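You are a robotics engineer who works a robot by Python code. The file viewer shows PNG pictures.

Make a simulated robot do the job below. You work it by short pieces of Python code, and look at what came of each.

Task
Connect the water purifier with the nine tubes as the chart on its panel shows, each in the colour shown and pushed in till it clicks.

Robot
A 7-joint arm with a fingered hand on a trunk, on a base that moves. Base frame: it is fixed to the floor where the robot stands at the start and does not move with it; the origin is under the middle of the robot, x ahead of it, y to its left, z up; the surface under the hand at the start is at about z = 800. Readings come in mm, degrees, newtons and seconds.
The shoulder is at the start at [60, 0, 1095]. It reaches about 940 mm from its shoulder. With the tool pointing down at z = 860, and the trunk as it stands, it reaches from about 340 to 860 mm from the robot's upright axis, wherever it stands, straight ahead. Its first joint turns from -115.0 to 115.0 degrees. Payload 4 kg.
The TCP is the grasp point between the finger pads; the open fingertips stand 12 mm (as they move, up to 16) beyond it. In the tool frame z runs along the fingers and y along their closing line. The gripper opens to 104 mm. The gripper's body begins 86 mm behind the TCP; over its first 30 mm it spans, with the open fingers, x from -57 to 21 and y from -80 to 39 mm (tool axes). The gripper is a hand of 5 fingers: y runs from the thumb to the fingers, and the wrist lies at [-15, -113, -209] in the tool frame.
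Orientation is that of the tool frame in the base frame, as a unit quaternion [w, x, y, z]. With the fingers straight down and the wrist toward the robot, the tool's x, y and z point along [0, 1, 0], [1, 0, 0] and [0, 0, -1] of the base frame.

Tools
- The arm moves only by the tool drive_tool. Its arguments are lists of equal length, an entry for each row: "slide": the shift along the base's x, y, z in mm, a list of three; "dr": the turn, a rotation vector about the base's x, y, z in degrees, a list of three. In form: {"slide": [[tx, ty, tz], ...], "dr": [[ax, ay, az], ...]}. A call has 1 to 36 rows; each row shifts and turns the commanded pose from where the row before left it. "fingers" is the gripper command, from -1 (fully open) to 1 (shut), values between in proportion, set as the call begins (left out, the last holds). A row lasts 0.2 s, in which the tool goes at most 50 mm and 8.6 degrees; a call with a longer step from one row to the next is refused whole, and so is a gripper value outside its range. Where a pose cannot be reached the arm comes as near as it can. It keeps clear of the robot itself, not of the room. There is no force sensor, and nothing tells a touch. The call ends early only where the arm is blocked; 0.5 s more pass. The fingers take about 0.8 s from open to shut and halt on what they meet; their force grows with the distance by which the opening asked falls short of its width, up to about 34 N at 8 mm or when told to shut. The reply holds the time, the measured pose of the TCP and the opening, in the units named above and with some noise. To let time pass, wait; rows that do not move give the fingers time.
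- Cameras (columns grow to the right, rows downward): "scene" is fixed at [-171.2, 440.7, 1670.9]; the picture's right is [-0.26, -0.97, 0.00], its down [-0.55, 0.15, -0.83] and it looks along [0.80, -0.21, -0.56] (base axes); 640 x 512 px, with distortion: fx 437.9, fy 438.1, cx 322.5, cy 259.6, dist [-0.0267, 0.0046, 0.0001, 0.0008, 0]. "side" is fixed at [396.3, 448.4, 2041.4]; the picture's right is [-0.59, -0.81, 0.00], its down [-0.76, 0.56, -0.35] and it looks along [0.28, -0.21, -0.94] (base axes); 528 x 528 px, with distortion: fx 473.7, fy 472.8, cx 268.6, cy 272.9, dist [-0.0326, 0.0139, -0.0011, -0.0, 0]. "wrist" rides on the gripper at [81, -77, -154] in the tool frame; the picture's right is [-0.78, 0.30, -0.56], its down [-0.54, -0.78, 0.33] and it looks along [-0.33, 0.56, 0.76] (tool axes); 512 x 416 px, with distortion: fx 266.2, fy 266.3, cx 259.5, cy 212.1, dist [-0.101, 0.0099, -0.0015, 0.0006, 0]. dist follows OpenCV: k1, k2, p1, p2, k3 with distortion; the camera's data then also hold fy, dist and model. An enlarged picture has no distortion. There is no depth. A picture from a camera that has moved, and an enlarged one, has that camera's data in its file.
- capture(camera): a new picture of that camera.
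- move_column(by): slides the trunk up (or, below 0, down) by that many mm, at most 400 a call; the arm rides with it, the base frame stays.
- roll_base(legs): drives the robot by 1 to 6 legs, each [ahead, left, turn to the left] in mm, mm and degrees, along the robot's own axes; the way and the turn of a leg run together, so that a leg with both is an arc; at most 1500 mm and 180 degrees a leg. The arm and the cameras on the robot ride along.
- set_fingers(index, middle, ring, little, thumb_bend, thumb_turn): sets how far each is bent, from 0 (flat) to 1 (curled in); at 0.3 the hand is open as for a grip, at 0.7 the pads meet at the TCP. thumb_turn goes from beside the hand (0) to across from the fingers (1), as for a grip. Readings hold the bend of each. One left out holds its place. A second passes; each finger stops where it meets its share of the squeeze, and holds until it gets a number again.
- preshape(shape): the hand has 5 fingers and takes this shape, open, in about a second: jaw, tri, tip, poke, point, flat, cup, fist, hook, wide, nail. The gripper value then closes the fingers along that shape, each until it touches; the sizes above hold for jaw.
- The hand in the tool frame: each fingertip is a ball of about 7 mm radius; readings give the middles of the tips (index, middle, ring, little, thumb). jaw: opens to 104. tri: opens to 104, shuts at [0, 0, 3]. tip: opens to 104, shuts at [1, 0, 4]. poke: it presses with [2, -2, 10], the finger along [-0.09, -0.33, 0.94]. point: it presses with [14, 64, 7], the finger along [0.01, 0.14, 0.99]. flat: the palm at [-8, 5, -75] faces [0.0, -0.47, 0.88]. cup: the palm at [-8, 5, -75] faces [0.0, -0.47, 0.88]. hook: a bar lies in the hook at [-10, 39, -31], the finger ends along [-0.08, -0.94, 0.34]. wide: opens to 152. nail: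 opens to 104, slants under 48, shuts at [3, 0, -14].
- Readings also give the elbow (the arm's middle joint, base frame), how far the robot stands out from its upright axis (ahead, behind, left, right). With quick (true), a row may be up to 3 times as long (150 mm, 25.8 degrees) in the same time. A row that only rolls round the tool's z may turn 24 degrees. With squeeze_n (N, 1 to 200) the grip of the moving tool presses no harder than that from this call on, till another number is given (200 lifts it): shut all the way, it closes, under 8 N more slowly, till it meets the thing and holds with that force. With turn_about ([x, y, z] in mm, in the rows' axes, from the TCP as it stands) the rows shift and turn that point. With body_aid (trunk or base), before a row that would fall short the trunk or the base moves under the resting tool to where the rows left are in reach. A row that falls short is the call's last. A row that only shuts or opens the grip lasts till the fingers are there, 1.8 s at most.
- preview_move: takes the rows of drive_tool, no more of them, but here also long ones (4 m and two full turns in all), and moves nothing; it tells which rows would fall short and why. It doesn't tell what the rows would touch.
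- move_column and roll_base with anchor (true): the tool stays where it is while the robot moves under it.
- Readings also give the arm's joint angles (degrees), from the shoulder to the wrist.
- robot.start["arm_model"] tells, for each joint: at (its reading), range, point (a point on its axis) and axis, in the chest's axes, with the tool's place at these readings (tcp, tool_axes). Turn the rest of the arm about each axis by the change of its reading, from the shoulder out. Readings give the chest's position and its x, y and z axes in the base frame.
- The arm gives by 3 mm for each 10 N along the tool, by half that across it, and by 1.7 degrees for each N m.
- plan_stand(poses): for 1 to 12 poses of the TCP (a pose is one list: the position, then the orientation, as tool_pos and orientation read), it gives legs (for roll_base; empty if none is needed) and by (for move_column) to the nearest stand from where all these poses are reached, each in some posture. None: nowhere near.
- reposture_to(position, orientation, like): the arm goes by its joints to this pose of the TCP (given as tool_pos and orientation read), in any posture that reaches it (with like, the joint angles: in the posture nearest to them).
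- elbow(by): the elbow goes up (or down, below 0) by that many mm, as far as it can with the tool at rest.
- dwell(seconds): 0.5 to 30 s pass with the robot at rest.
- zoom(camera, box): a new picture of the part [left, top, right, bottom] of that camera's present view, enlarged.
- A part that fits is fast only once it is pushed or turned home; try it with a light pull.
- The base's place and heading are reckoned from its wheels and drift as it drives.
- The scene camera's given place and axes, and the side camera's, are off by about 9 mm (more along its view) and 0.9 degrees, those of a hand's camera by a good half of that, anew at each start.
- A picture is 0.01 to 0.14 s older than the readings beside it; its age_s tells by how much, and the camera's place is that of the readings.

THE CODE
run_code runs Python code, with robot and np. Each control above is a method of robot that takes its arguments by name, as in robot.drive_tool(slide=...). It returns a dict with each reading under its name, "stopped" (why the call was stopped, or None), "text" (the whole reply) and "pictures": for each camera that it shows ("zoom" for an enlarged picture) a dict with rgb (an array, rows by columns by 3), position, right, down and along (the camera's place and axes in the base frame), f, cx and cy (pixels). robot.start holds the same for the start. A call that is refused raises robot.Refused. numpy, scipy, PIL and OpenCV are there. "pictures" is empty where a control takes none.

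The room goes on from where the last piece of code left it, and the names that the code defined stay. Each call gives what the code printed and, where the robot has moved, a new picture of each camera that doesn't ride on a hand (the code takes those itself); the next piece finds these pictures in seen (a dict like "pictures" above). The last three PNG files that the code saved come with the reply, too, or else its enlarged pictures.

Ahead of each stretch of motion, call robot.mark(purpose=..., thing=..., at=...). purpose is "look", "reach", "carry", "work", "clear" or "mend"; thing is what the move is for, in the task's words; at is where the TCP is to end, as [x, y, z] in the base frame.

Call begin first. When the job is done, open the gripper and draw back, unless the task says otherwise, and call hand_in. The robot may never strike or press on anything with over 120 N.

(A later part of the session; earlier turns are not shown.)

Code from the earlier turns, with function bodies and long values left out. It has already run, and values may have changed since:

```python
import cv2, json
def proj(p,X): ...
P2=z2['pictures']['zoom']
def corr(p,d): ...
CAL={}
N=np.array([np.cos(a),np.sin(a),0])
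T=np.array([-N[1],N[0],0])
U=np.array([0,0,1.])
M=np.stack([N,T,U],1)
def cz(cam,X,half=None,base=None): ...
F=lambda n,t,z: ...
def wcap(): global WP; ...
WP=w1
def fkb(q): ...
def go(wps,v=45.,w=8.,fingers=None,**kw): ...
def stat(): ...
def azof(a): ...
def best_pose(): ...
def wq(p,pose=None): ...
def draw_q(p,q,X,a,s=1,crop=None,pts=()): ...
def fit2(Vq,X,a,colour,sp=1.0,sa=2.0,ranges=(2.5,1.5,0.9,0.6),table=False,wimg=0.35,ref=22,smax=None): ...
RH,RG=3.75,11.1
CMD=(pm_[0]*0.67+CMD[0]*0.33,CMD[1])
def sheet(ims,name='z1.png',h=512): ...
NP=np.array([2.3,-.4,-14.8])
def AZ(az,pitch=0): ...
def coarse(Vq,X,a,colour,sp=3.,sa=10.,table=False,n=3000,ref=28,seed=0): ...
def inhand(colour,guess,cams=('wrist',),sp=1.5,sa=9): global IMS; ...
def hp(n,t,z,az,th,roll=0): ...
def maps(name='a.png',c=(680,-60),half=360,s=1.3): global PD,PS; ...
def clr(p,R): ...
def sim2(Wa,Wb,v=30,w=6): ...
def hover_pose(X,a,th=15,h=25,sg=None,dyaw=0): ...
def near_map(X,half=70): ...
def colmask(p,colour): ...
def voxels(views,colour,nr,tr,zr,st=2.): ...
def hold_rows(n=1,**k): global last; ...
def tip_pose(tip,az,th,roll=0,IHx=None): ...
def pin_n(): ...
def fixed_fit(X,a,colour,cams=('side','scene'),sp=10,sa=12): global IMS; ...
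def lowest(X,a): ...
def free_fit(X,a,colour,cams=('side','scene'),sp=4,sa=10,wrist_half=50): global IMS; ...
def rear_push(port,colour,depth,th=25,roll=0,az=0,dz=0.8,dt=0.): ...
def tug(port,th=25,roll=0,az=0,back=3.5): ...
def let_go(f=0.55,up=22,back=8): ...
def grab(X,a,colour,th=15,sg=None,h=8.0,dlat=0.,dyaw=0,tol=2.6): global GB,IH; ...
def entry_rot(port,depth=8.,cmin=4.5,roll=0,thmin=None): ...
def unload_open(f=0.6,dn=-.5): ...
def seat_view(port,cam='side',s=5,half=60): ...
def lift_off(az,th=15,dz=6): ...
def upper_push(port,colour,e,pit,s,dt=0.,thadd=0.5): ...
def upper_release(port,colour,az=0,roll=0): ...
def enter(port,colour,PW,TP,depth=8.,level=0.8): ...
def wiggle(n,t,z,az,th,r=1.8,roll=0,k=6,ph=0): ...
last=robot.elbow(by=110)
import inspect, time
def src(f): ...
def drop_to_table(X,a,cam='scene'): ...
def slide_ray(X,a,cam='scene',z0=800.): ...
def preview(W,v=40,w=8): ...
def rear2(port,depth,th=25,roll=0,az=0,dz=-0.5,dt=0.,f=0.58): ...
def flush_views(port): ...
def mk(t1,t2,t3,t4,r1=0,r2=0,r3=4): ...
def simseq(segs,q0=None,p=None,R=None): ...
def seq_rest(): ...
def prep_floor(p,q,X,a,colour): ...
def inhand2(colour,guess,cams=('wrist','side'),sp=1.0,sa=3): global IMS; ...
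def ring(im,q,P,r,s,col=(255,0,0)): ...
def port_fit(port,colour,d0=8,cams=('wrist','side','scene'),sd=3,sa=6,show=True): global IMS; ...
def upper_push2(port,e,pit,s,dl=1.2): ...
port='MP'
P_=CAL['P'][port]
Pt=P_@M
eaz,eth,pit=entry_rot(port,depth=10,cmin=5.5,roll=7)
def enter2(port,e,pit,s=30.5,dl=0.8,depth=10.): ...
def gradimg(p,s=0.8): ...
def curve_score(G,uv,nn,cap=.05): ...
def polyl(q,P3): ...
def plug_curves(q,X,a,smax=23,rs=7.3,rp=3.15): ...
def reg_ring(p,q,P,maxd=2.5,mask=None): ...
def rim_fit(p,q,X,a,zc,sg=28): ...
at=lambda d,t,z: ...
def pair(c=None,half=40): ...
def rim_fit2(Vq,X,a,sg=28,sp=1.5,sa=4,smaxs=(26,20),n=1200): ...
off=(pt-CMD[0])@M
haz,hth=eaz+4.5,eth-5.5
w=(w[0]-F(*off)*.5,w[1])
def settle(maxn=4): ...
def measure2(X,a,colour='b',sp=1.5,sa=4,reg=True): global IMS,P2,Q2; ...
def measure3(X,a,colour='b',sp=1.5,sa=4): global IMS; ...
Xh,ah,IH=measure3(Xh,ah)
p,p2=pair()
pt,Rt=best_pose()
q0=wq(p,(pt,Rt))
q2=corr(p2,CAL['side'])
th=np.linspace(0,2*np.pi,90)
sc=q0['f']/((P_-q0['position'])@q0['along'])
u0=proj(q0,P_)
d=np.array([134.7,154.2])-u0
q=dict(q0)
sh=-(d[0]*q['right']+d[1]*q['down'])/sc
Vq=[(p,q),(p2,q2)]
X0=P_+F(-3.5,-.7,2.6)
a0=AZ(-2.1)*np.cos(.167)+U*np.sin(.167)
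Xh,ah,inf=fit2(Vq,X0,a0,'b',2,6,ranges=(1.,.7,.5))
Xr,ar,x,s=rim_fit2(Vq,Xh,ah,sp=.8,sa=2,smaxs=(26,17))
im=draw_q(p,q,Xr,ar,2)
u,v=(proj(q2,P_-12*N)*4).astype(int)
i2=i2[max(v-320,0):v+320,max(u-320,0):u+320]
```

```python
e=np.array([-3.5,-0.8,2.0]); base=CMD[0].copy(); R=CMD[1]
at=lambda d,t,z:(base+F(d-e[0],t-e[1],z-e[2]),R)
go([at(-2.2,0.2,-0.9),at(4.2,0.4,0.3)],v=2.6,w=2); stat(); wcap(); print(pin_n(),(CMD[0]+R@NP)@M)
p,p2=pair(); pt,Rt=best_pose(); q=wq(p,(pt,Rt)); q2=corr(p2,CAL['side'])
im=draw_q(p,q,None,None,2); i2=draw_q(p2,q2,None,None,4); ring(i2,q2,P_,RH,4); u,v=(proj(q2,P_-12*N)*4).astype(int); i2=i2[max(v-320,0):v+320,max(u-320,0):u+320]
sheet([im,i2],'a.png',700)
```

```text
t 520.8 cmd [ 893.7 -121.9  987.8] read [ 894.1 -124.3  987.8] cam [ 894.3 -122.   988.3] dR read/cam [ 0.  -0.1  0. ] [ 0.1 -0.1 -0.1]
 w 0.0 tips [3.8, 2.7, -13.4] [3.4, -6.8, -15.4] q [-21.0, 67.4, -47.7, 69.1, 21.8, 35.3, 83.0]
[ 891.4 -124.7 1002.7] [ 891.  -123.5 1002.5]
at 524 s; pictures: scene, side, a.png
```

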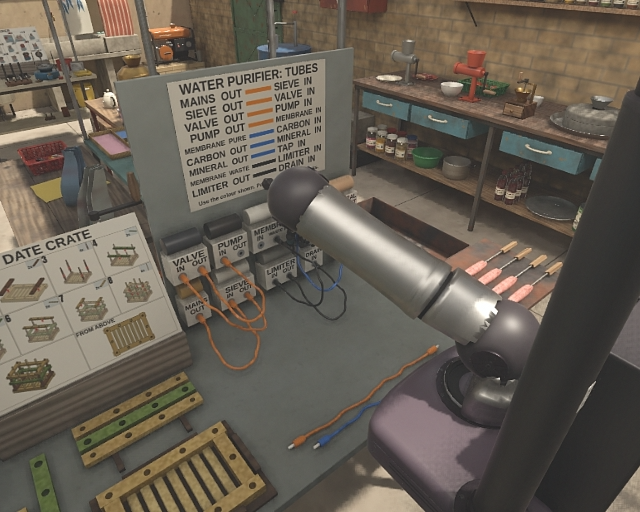

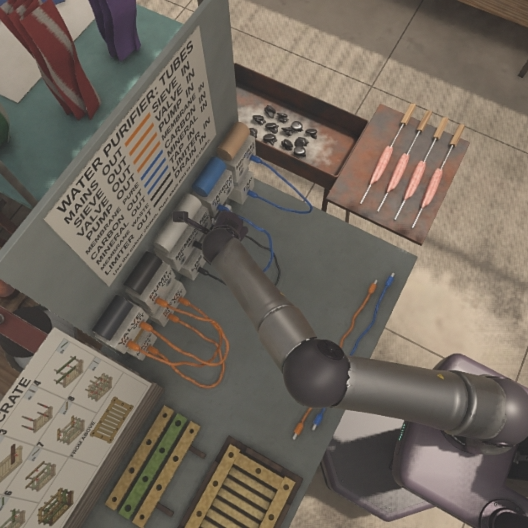

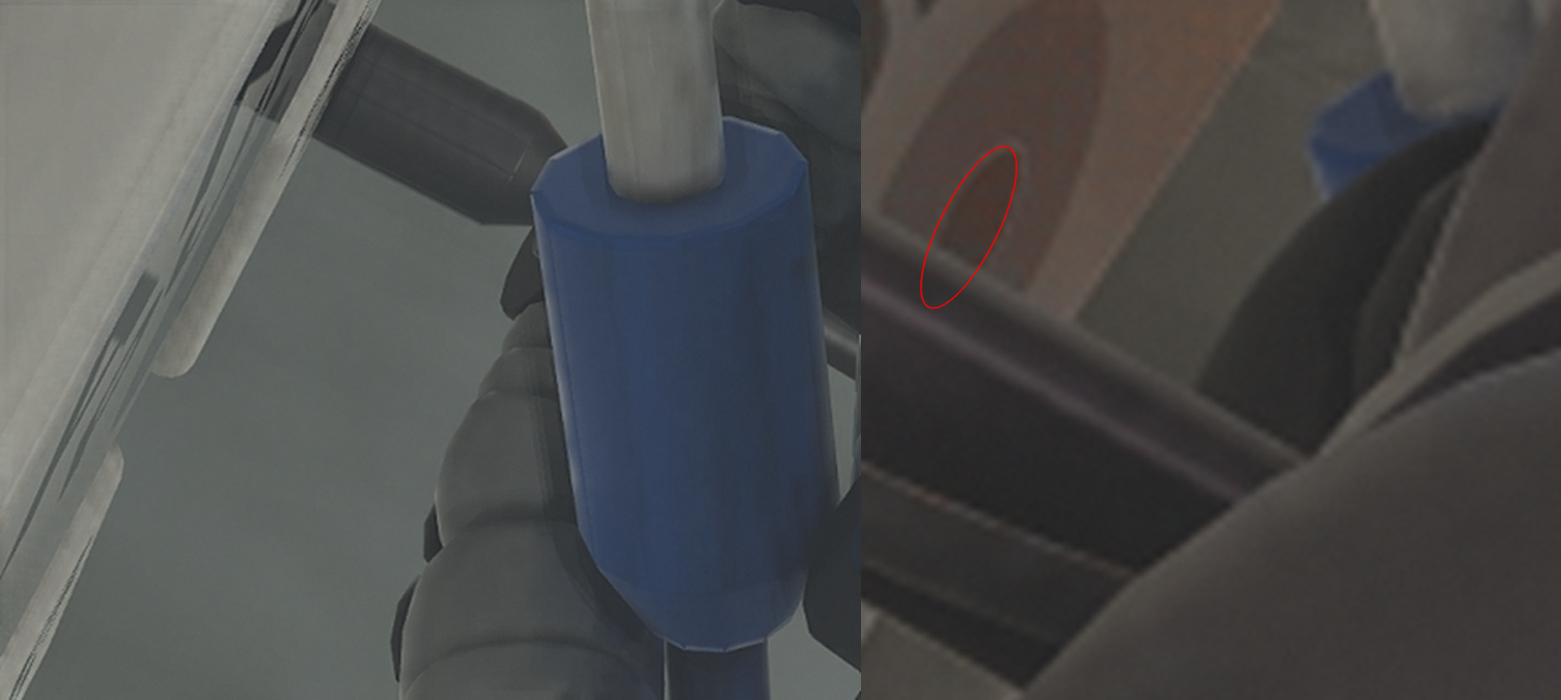

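```python
wcap(); c=F(*pin_n())
p3=cz('scene',c-40*N-50*U,55); p2=cz('side',c-40*N-40*U,55)
sheet([cv2.resize(WP['rgb'],None,fx=1.5,fy=1.5),p3['rgb'],p2['rgb']],'a.png',620); stat()
```

```text
t 520.8 cmd [ 893.7 -121.9  987.8] read [ 894.1 -124.3  987.8] cam [ 894.2 -121.9  988.3] dR read/cam [ 0.  -0.1  0. ] [ 0.1 -0.1 -0.1]
 w 0.0 tips [3.8, 2.7, -13.4] [3.4, -6.8, -15.4] q [-21.0, 67.4, -47.7, 69.1, 21.8, 35.3, 83.0]
at 528 s; pictures: a.png
```

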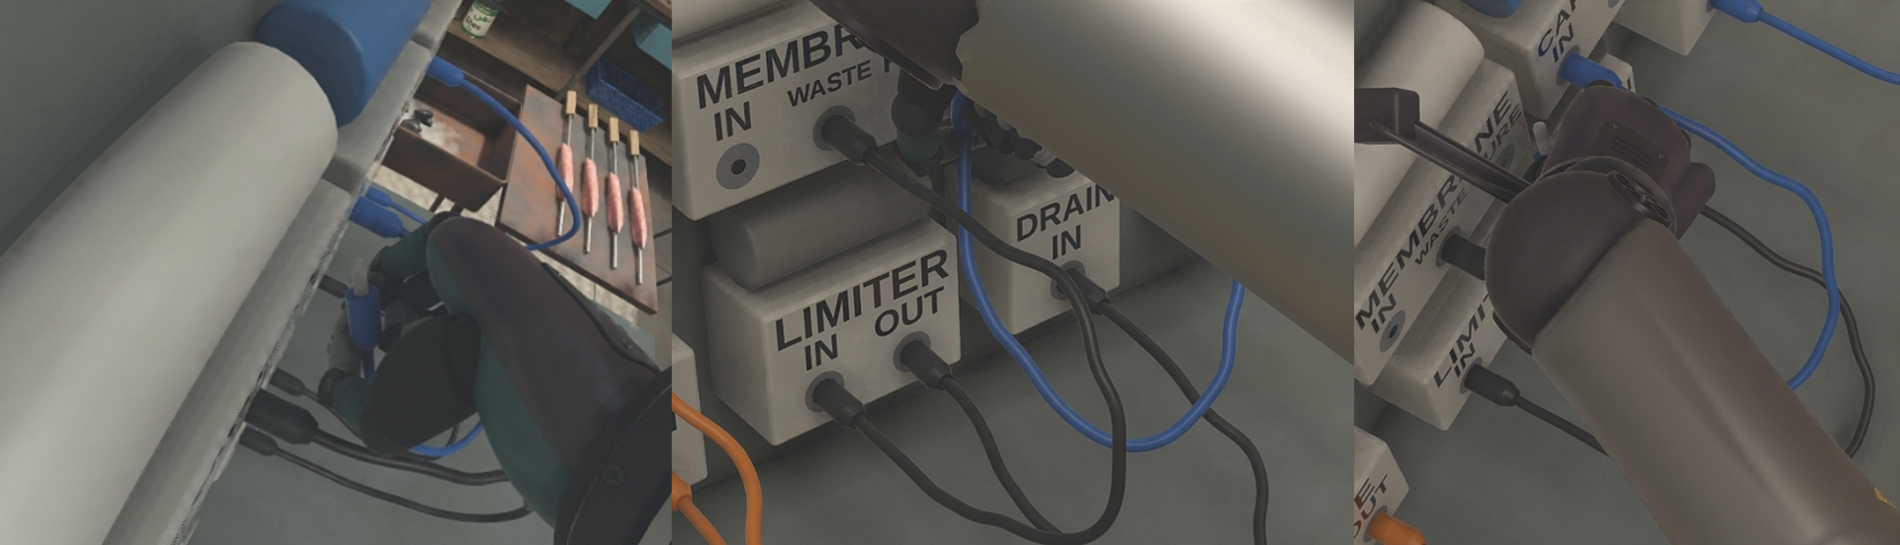

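```python
W=[hp(868,-124,1010,5,22,7),hp(830,-124,1026,13,24,7),hp(773,-110,1036,38,24,5),hp(705,-80,1000,72,22,2),hp(662,-52,922,100,17),hp(640,-38,845,118,12)]
robot.mark(purpose='mend',thing='blue tube (MEMBRANE PURE to CARBON IN), set the plug down to grip anew',at=list(map(float,W[-1][0])))
go(W,v=24,w=6); stat(); wcap()
c=F(*pin_n()); p3=cz('scene',c,55); p2=cz('side',c,55)
sheet([cv2.resize(WP['rgb'],None,fx=1.5,fy=1.5),p3['rgb'],p2['rgb']],'a.png',620)
```

```text
t 534.8 cmd [640.  -37.1 830. ] read [640.8 -38.9 830.8] cam [642.9 -38.2 830.5] dR read/cam [ 0.3  0.  -0.1] [ 0.1  0.1 -0.2]
 w 0.0 tips [3.8, 2.7, -13.4] [3.1, -6.2, -14.8] q [60.1, 76.6, 42.7, 107.8, -62.0, 2.9, -9.8]
at 535 s; pictures: scene, side, a.png
```

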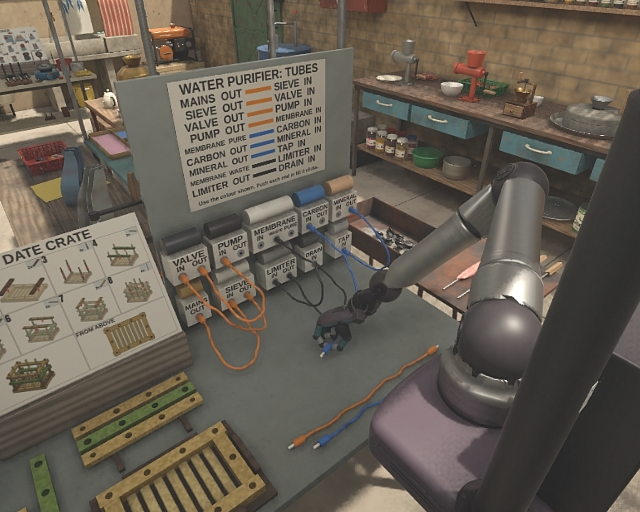

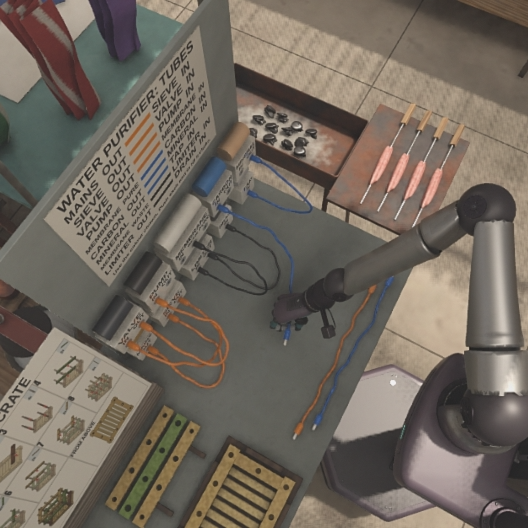

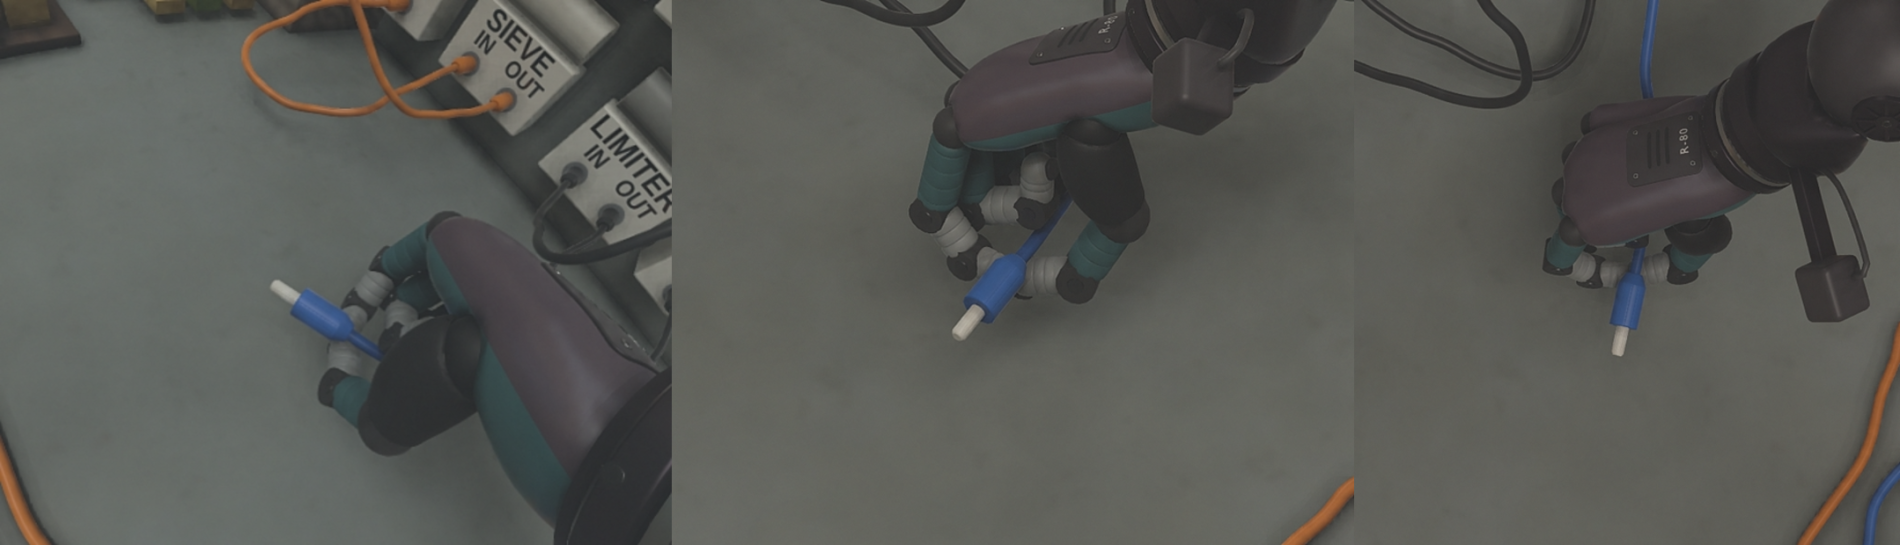

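```python
go([hp(634,-32,812,120,10)],v=12,w=4); stat()
hold_rows(n=3,fingers=0.52); stat(); time.sleep(1.5); wcap()
c=F(*pin_n()); p3=cz('scene',c,45); p2=cz('side',c,45)
sheet([cv2.resize(WP['rgb'],None,fx=1.5,fy=1.5),p3['rgb'],p2['rgb']],'a.png',620)
```

```text
t 536.3 cmd [634.2 -31.5 797. ] read [635.8 -33.3 798.9] cam [635.5 -31.9 799. ] dR read/cam [-0.2  0.3 -0.2] [-0.   0.4 -0.3]
 w 0.0 tips [3.8, 2.7, -13.4] [2.7, -7.0, -14.6] q [53.7, 77.2, 35.3, 106.4, -61.9, -4.0, -10.1]
t 537.6 cmd [634.2 -31.5 797. ] read [635.9 -33.5 799.1] cam [635.5 -31.9 799.2] dR read/cam [-0.2  0.3 -0.2] [-0.   0.4 -0.3]
 w 25.9 tips [2.1, 19.6, -13.9] [1.8, -21.4, -15.6] q [53.7, 77.1, 35.3, 106.4, -61.9, -4.0, -10.1]
at 538 s; pictures: scene, side, a.png
```

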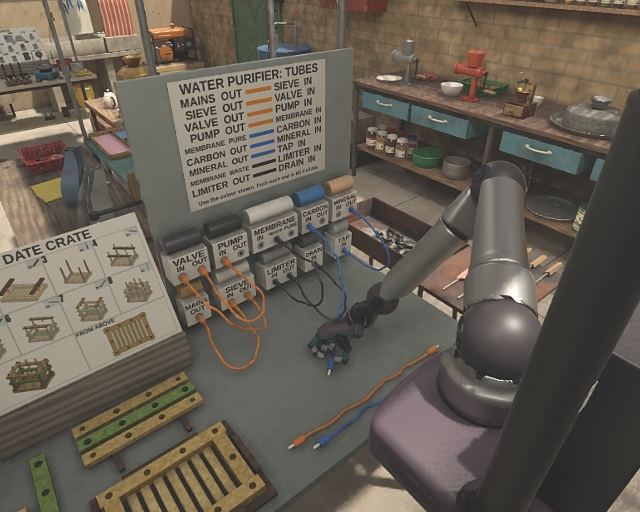

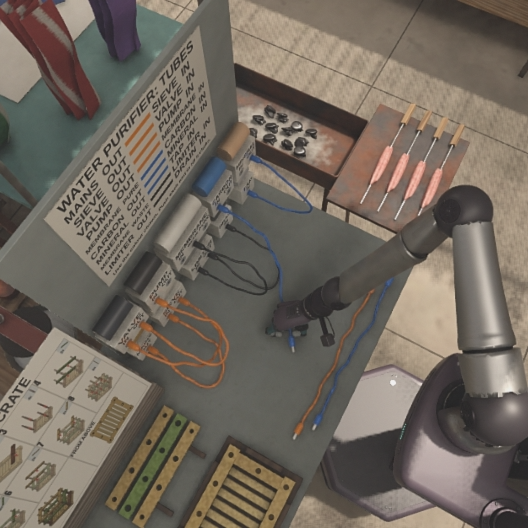

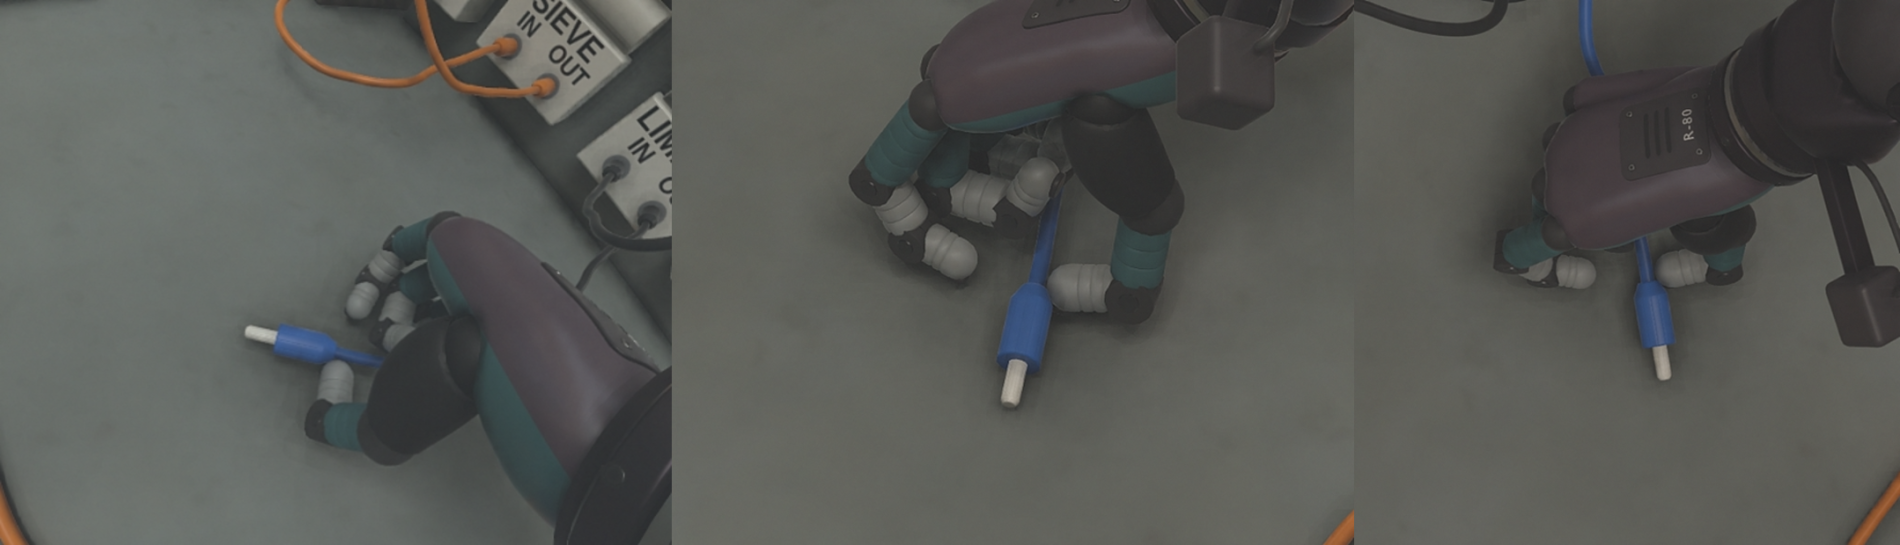

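```python
c=F(*pin_n()); X=c+48*AZ(127)+8*AZ(127+90); X[2]=804
X2,a2=free_fit(X,AZ(128)*np.cos(.2)-U*np.sin(.2),'b',cams=('wrist','side','scene'),sp=5,sa=8)
sheet(IMS,'a.png',450); print(pin_n(),(X2-32*a2)@M)
```

```text
plug [598.7  -0.7 803. ] az 129.0 pitch -13.9 lowest 799.5 axis z at grip 810.4 [(145, 145), (55, 55), (42, 53)] score 94
[635.6 -33.1 814.1] [618.3 -24.9 810.6]
at 538 s; pictures: a.png
```

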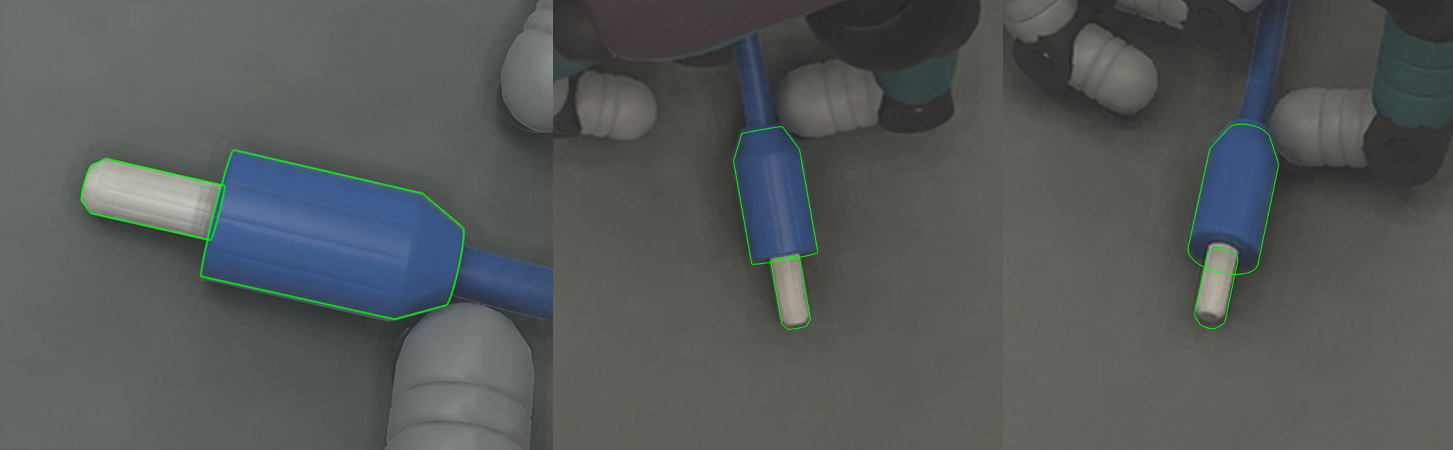

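```python
az=azof(a2); g=(X2-32.5*a2)@M; gb=(X2-48*a2)@M
robot.mark(purpose='mend',thing='blue tube (MEMBRANE PURE to CARBON IN), grip the free plug anew',at=list(map(float,hp(g[0],g[1],810.8,az,7)[0])))
go([hp(gb[0]-.7,gb[1]+.7,812,az-3,9),hp(g[0]-.8,g[1]+1.0,810.8,az,7)],v=6,w=3); stat(); wcap()
X2,a2=free_fit(X2,a2,'b',cams=('wrist','side','scene'),sp=1.5,sa=3)
pt,Rt=best_pose(); ah=AZ(azof(a2)); Bm=np.stack([a2,np.cross(U,ah),np.cross(a2,np.cross(U,ah))],1); ft=np.array(last['fingertips'])
print('index',(pt+Rt@ft[0]-X2)@Bm,'thumb',(pt+Rt@ft[4]-X2)@Bm,pin_n())
sheet(IMS,'a.png',450)
```

```text
t 539.6 cmd [618.4 -24.4 795.8] read [619.  -25.7 797. ] cam [619.5 -25.8 797. ] dR read/cam [-0.3  0.1 -0. ] [-0.2  0.1 -0.1]
 w 25.8 tips [2.1, 19.6, -13.9] [1.8, -21.4, -15.6] q [55.8, 78.4, 37.5, 108.1, -73.6, -0.6, -9.5]
plug [599.2  -0.8 803.3] az 125.4 pitch -14.9 lowest 800.1 axis z at grip 811.3 [(143, 143), (47, 55), (48, 53)] score 95
index [-30.7 -21.4  -0.6] thumb [-34.   19.4   0.3] [618.7 -25.5 811.9]
at 540 s; pictures: scene, side, a.png
```

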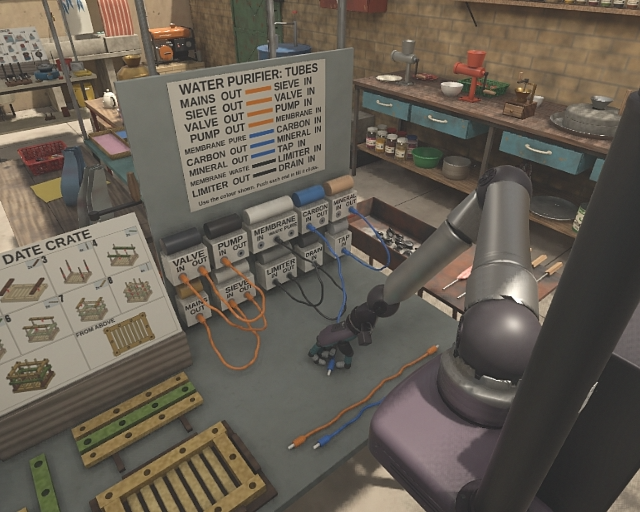

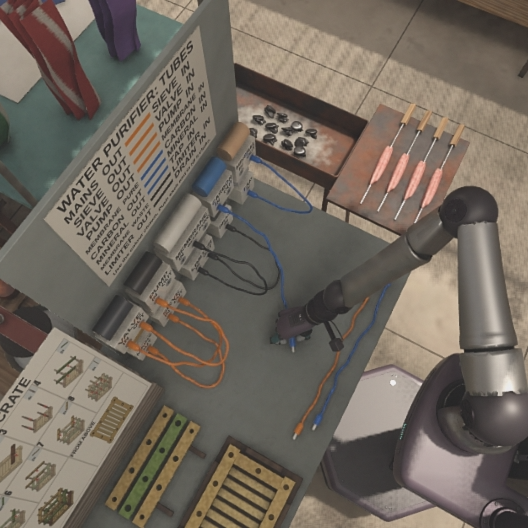

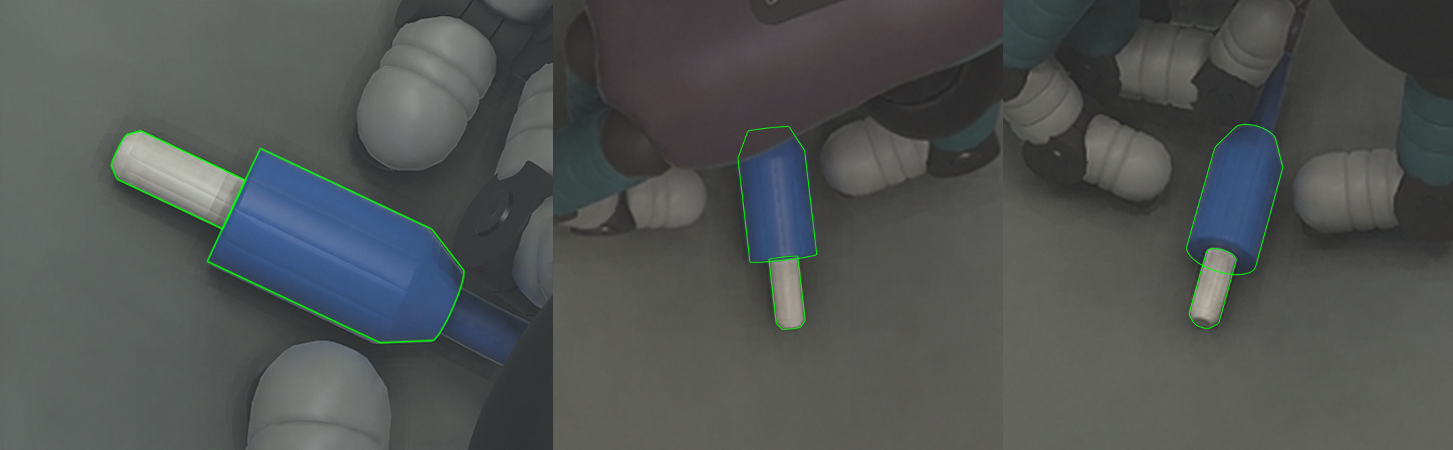

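```python
c0=(CMD[0]+CMD[1]@NP)@M; lat=np.cross(U,ah)@M
go([hp(c0[0]+lat[0]*.6,c0[1]+lat[1]*.6,c0[2]+1.4,az-2,7)],v=4,w=3)
hold_rows(fingers=1.0,squeeze_n=5); stat(); wcap(); az=az-2
R=CMD[1]; GB=np.stack([R.T@ah,R.T@np.cross(U,ah),R.T@U],1); pt,Rt=best_pose()
IH=inhand('b',(Rt.T@(X2-pt),Rt.T@a2),cams=('wrist','side','scene'),sp=1.2,sa=4)
sheet(IMS,'a.png',450)
```

```text
t 541.7 cmd [617.9 -24.7 797.2] read [618.7 -26.1 798.5] cam [619.6 -24.8 799.4] dR read/cam [-0.1  0.4 -0.1] [-0.1  0.2 -0.1]
 w 9.9 tips [3.9, 11.1, -12.5] [3.8, -14.5, -14.6] q [51.7, 75.2, 32.8, 109.0, -69.8, -6.1, -7.8]
tip [598.6  -0.8 804.2] az 127.6 pitch -15.4 | tool tip [32.1 -1.5 -1.9] theta 22.5 psi -0.5 cam lead 17.8 [(129, 143), (44, 55), (44, 53)] score 87
   index [-30.2 -12.3  -1. ] thumb [-30.9  13.3   1. ] middle [-55.7   3.1  29.8]
at 542 s; pictures: scene, side, a.png
```

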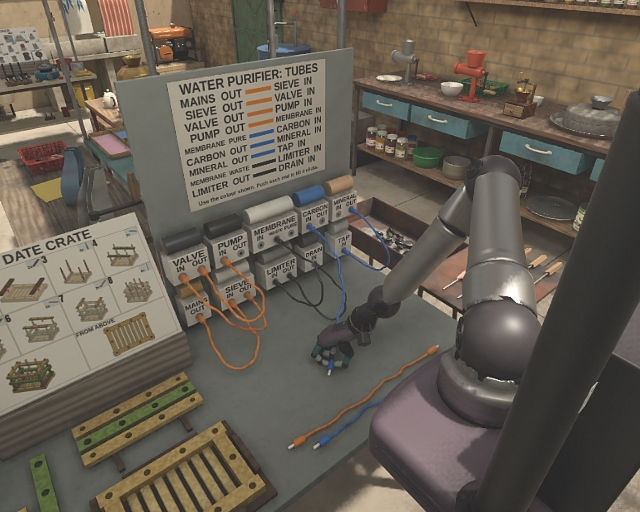

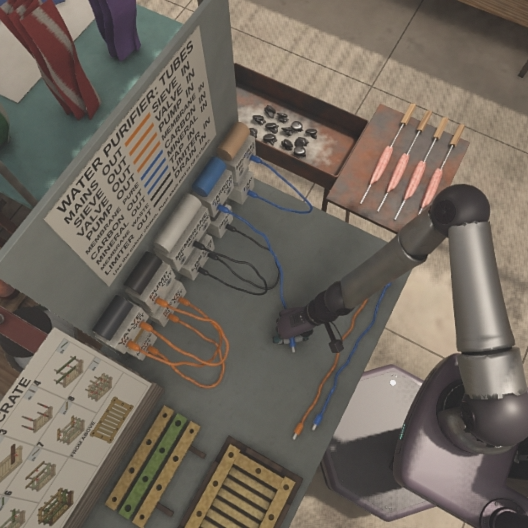

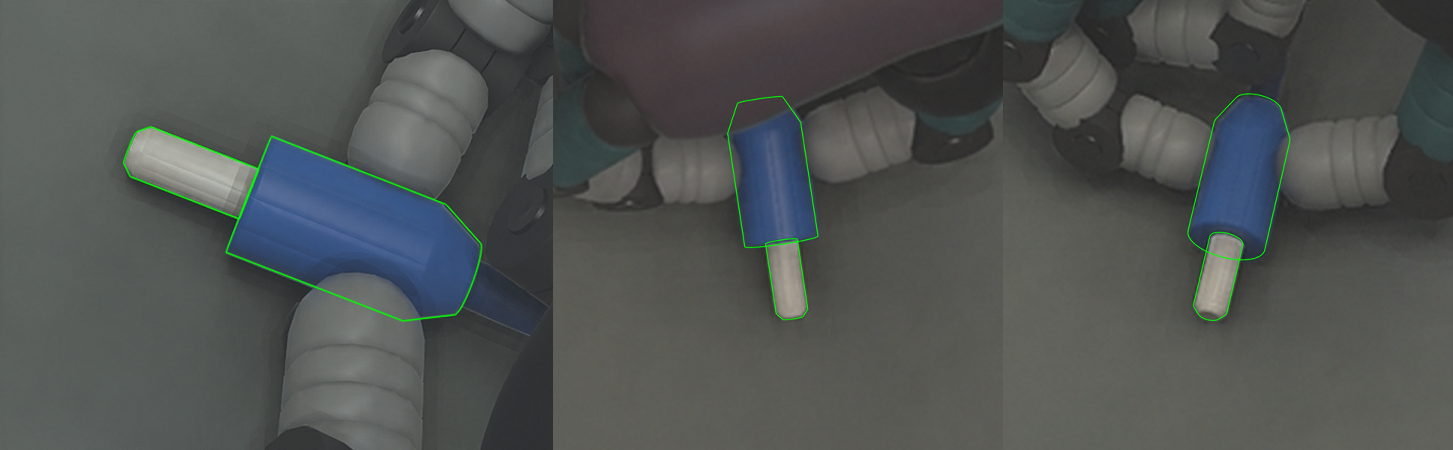

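```python
g=pin_n()
W=[hp(g[0]+12,g[1]-10,850,az-5,12),hp(660,-48,925,102,20),hp(703,-76,1005,72,26),hp(773,-108,1042,38,29,2),hp(835,-125,1030,12,27,2),hp(868,Pt[1]+.5,1014,0,24,0)]
robot.mark(purpose='carry',thing='blue tube to MEMBRANE PURE',at=list(map(float,W[-1][0])))
lift_off(az,7)
go(W,v=21,w=5.5,fingers=1.0,squeeze_n=20); stat(); time.sleep(1.5); wcap()
IH=inhand2('b',IH,cams=('wrist','side'),sp=2,sa=7)
sheet(IMS+[WP['rgb']],'a.png',500)
```

```text
t 549.2 cmd [ 871.9 -127.2  999.5] read [ 872.7 -128.4  998.8] cam [ 873.4 -128.1  998.4] dR read/cam [ 0.2 -0.2  0.1] [ 0.2 -0.2 -0.1]
 w 6.6 tips [4.3, 8.7, -13.7] [2.0, -12.9, -14.9] q [-33.4, 75.5, -65.6, 77.6, 39.7, 33.3, 80.1]
tip [ 900.8 -123.9 1016.6] az 4.6 pitch 9.5 | tool tip [32.9 -4.  -4.6] theta 14.6 psi -4.6 [(101, 141), (32, 59)] score 34
   index [-30.9 -10.3   1.5] thumb [-31.7  11.5   2.3]
at 549 s; pictures: scene, side, a.png
```

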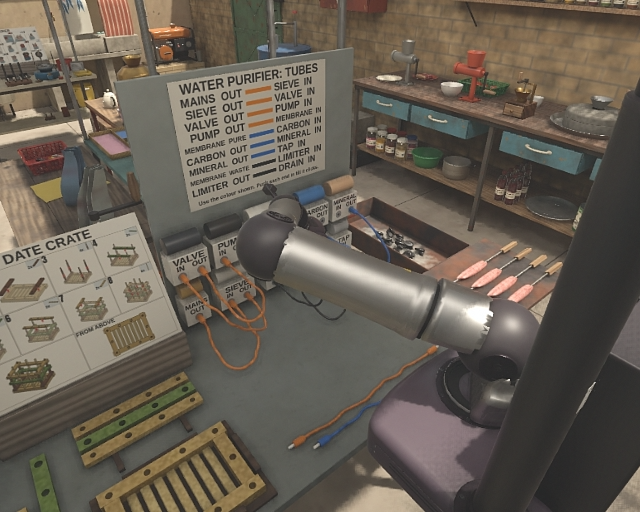

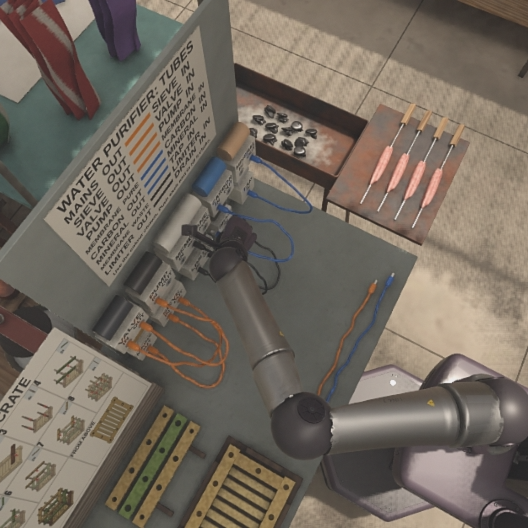

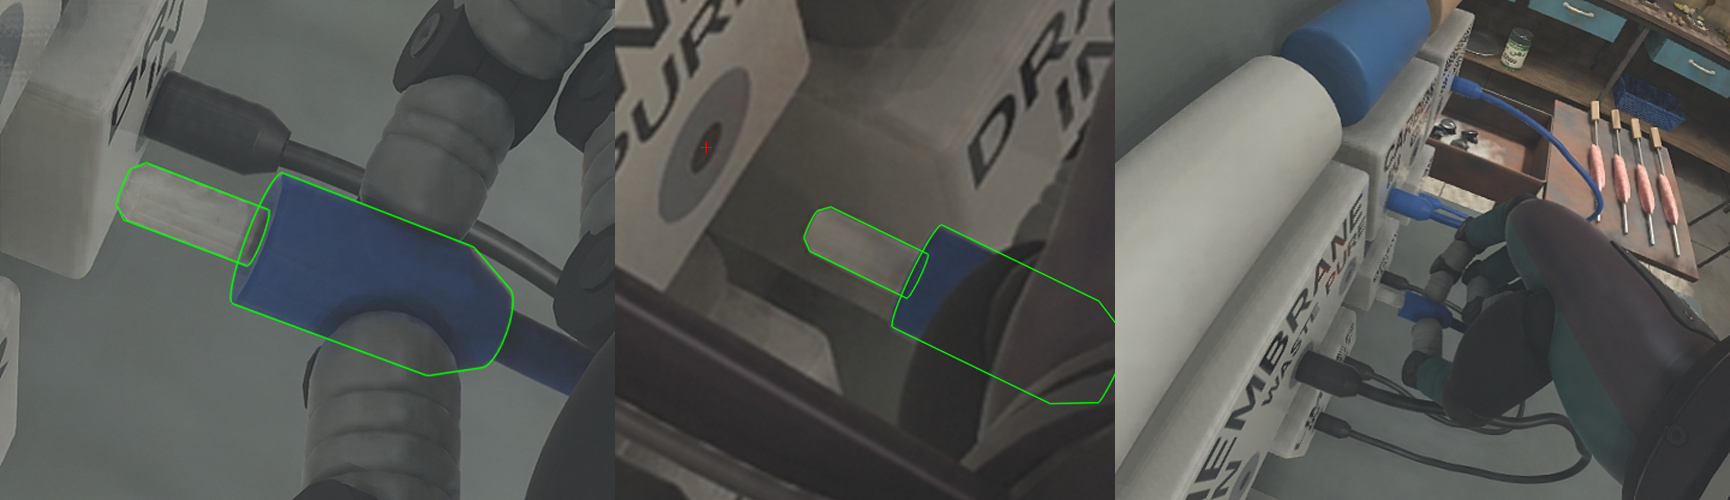

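```python
eaz,eth,pit=entry_rot(port,depth=10,cmin=5.5,roll=0,thmin=20); sl=np.tan(np.radians(pit)); off=(best_pose()[0]-CMD[0])
w=tip_pose(P_+F(-6.5,0,-6*sl),eaz,eth,0); go([(w[0]-off*.5,w[1])],v=7,w=4); stat(); time.sleep(1.5); wcap(); pt,Rt=best_pose()
Xh,ah,IH=measure2(pt+Rt@IH[0],Rt@IH[1],sp=1.2,sa=3); sheet(IMS,'a.png',700)
```

```text
entry az -4.6 tilt 20.0 plug pitch 5.3 {'cam': 23, 'wrist': 81, 'flange': 34, 'thumb': 17}
t 550.4 cmd [ 882.3 -128.5  999.5] read [ 884.  -129.9 1000.7] cam [ 884.2 -128.9 1000.5] dR read/cam [ 0.2 -0.2  0.2] [ 0.1 -0.1  0. ]
 w 6.6 tips [4.3, 8.7, -13.7] [3.0, -14.4, -15.1] q [-30.8, 78.5, -68.4, 68.6, 37.1, 44.8, 85.9]
tip-port [-5.2 -2.   1.5] az -4.1 pitch 7.6 [(102, 155), (30, 122)] axis-tips [ 0.2 -0.8 -2.2] s 31.4
at 551 s; pictures: scene, side, a.png
```

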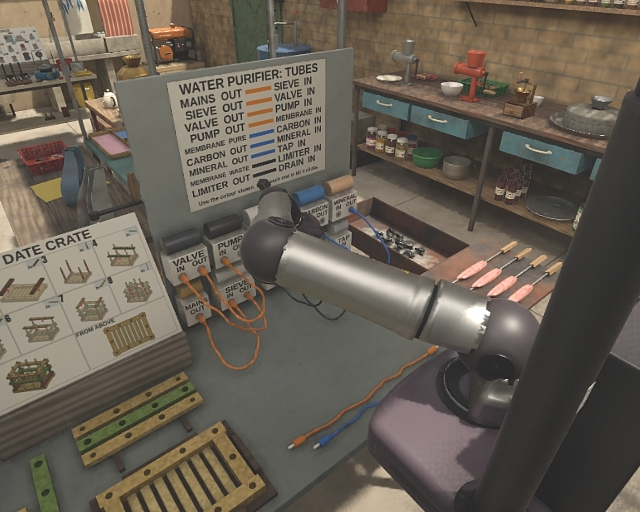

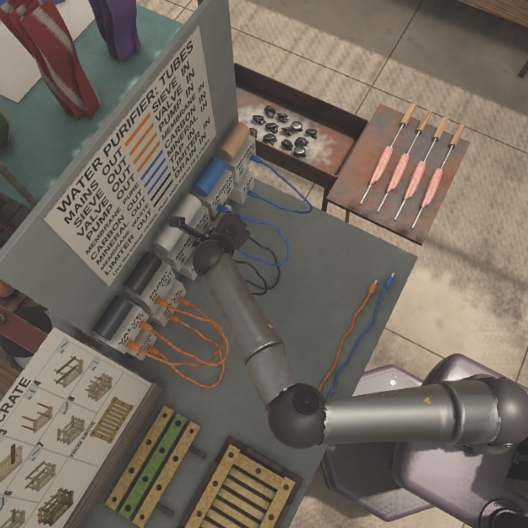

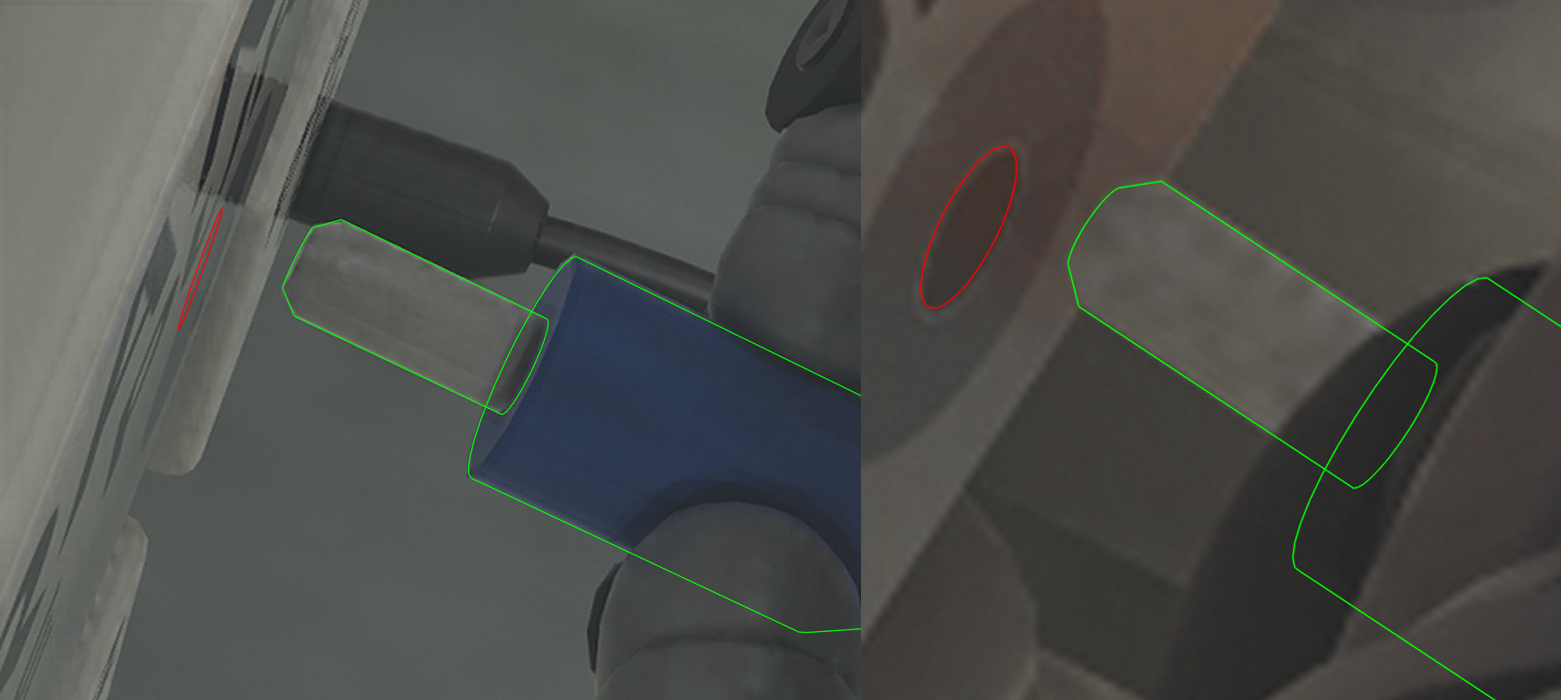

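```python
def enter3(port,e,pit,s=31,dl=0.8,depth=9.5,d1=4.):
    sl=np.tan(np.radians(pit)); base=CMD[0].copy(); R=CMD[1]; off=(F(*pin_n())-(CMD[0]+R@NP))@M
    at=lambda d,t,z:(base+F(d-e[0],t-e[1],z-e[2]),R)
    go([at(-2.2,0,-2.2*sl),at(d1,dl*.3,2*sl+.2)],v=3.2,w=2); wcap(); c=pin_n(); cc=(CMD[0]+R@NP)@M; lag=cc-c+off; print('stage 1 pinch',c,'extra lag',lag); stat()
    if lag[0]>2.3 or last['opening'] is None: print('RESISTS'); return False
    w=at(depth,dl,(s-3)*sl*.8+.3); print('cam clr %.1f'%clr(*w)['cam']); go([w],v=3.2,w=2); wcap(); c=pin_n(); cc=(CMD[0]+R@NP)@M; print('stage 2 pinch',c,'extra lag',cc-c+off); stat(); return True
print([k for k in last.keys()])
```

```text
['stopped', 'text', 'clock', 'tool_pos', 'orientation', 'width', 'shape', 'bend', 'fingertips', 'joint angles', 'elbow', "joints allow a turn about the tool's z of", 'trunk travel left (down, up)', 'robot x, y, heading', 'stands out', 'chest position', 'chest axes', 'pictures']
at 551 s; pictures: none, as the robot has not moved
```

```python
def enter3(port,e,pit,s=31,dl=0.8,depth=9.5,d1=4.):
    sl=np.tan(np.radians(pit)); base=CMD[0].copy(); R=CMD[1]; off=(F(*pin_n())-(CMD[0]+R@NP))@M
    at=lambda d,t,z:(base+F(d-e[0],t-e[1],z-e[2]),R)
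    go([at(-2.2,0,-2.2*sl),at(d1,dl*.3,2*sl+.2)],v=3.2,w=2); wcap(); c=pin_n(); cc=(CMD[0]+R@NP)@M; lag=cc-c+off*[0.5,1,1]; print('stage 1 pinch',c,'extra lag',lag); stat()
    if lag[0]>2.3 or last['width']<3: print('RESISTS'); return False
    w=at(depth,dl,(s-3)*sl*.8+.3); print('cam clr %.1f'%clr(*w)['cam']); go([w],v=3.2,w=2); wcap(); c=pin_n(); cc=(CMD[0]+R@NP)@M; print('stage 2 pinch',c,'extra lag',cc-c+off*[0.5,1,1]); stat(); return True
def port_pics():
    p,p2=pair(); pt,Rt=best_pose(); q=wq(p,(pt,Rt)); q2=corr(p2,CAL['side'])
    im=draw_q(p,q,P_+9*N,N,2); i2=draw_q(p2,q2,P_+9*N,N,4); ring(i2,q2,P_,RH,4); u,v=(proj(q2,P_-12*N)*4).astype(int); return [im,i2[max(v-320,0):v+320,max(u-320,0):u+320]]
robot.mark(purpose='work',thing='blue tube into MEMBRANE PURE',at=list(map(float,CMD[0]+N*15)))
ok=enter3(port,np.array([-4.9,-2.2,0.8]),7.6,dl=0.3)
sheet(port_pics(),'a.png',650)
```

```text
stage 1 pinch [ 888.7 -126.9 1013.4] extra lag [0.5 0.4 1.5]
t 552.1 cmd [ 891.2 -126.2  999.2] read [ 891.4 -127.5  998.7] cam [ 891.8 -127.5  998.8] dR read/cam [ 0.2 -0.2  0.2] [ 0.1 -0.1 -0. ]
 w 6.6 tips [4.7, 8.9, -13.9] [4.7, -14.2, -15.0] q [-30.1, 79.2, -68.6, 66.3, 36.8, 46.0, 86.9]
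cam clr 25.6
stage 2 pinch [ 892.9 -127.2 1016.5] extra lag [1.8 0.9 1.3]
t 553.3 cmd [ 896.7 -126.  1002. ] read [ 895.6 -128.9 1002. ] cam [ 896.1 -126.8 1001.5] dR read/cam [ 0.1 -0.   0.2] [ 0.1  0.  -0.1]
 w 6.6 tips [3.9, 9.2, -14.2] [2.2, -13.3, -15.1] q [-29.3, 79.3, -68.7, 64.8, 36.6, 46.8, 87.1]
at 553 s; pictures: scene, side, a.png
```

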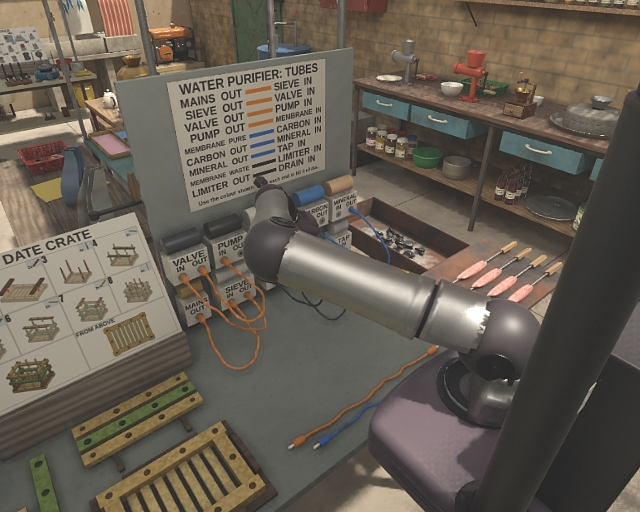

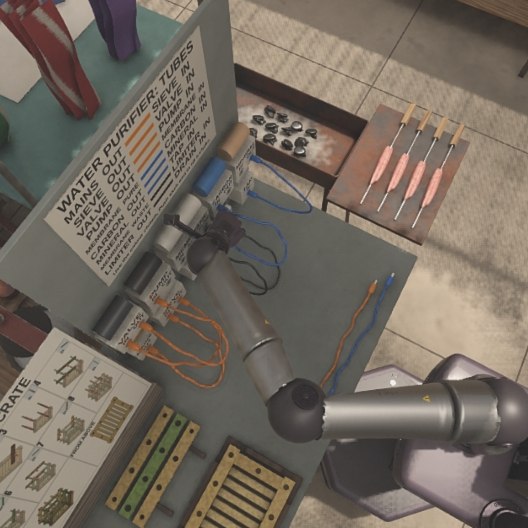

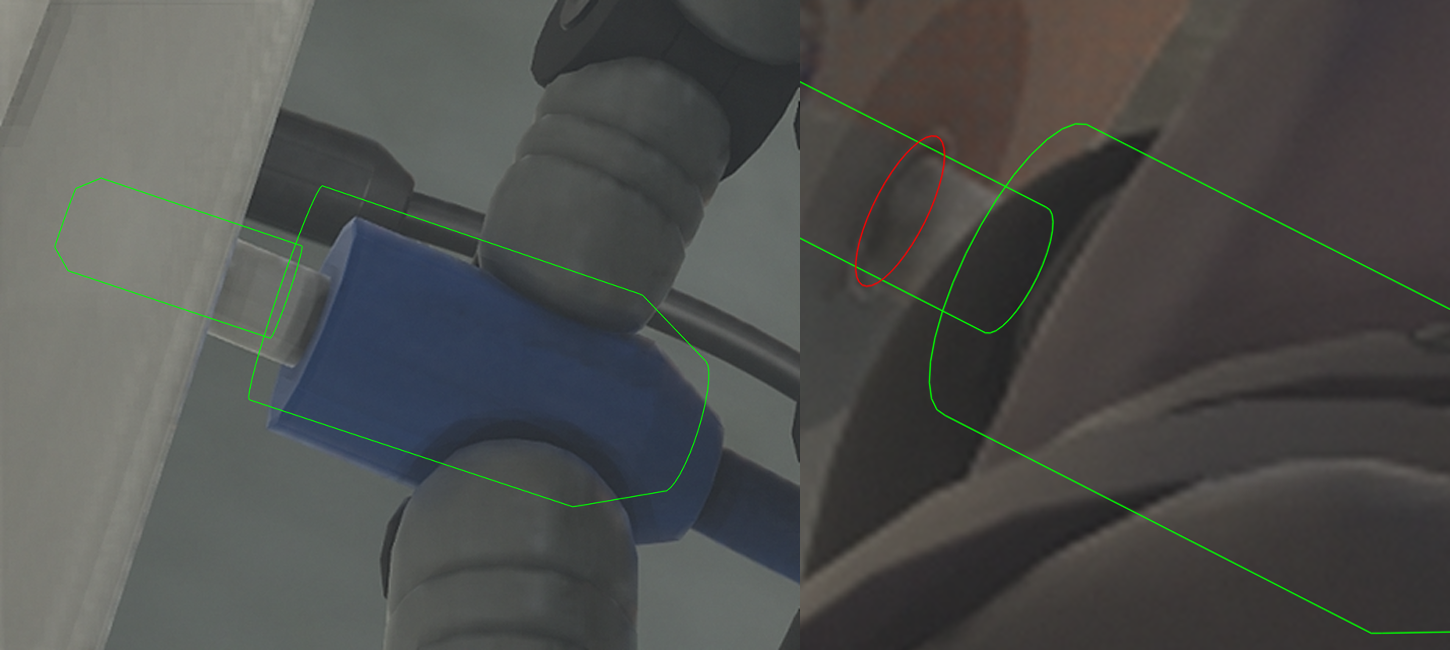

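```python
R=CMD[1]; cc=(CMD[0]+R@NP)@M
go([(F(cc[0]+3.2,cc[1]-.2,cc[2]+1.0)-R@NP,R)],v=2.5,fingers=1.0,squeeze_n=24); stat(); wcap(); print(pin_n(),(CMD[0]+R@NP)@M)
sheet(port_pics(),'a.png',650)
```

```text
t 554.1 cmd [ 899.9 -126.2 1003. ] read [ 897.  -127.7 1003.1] cam [ 898.6 -127.  1002. ] dR read/cam [0.1 0.1 0.1] [ 0.   0.1 -0.1]
 w 6.5 tips [3.9, 9.2, -14.2] [1.6, -13.3, -14.6] q [-29.0, 79.4, -68.8, 63.9, 36.4, 47.4, 87.3]
[ 895.  -126.7 1017.2] [ 897.1 -125.6 1017.7]
at 554 s; pictures: scene, side, a.png
```

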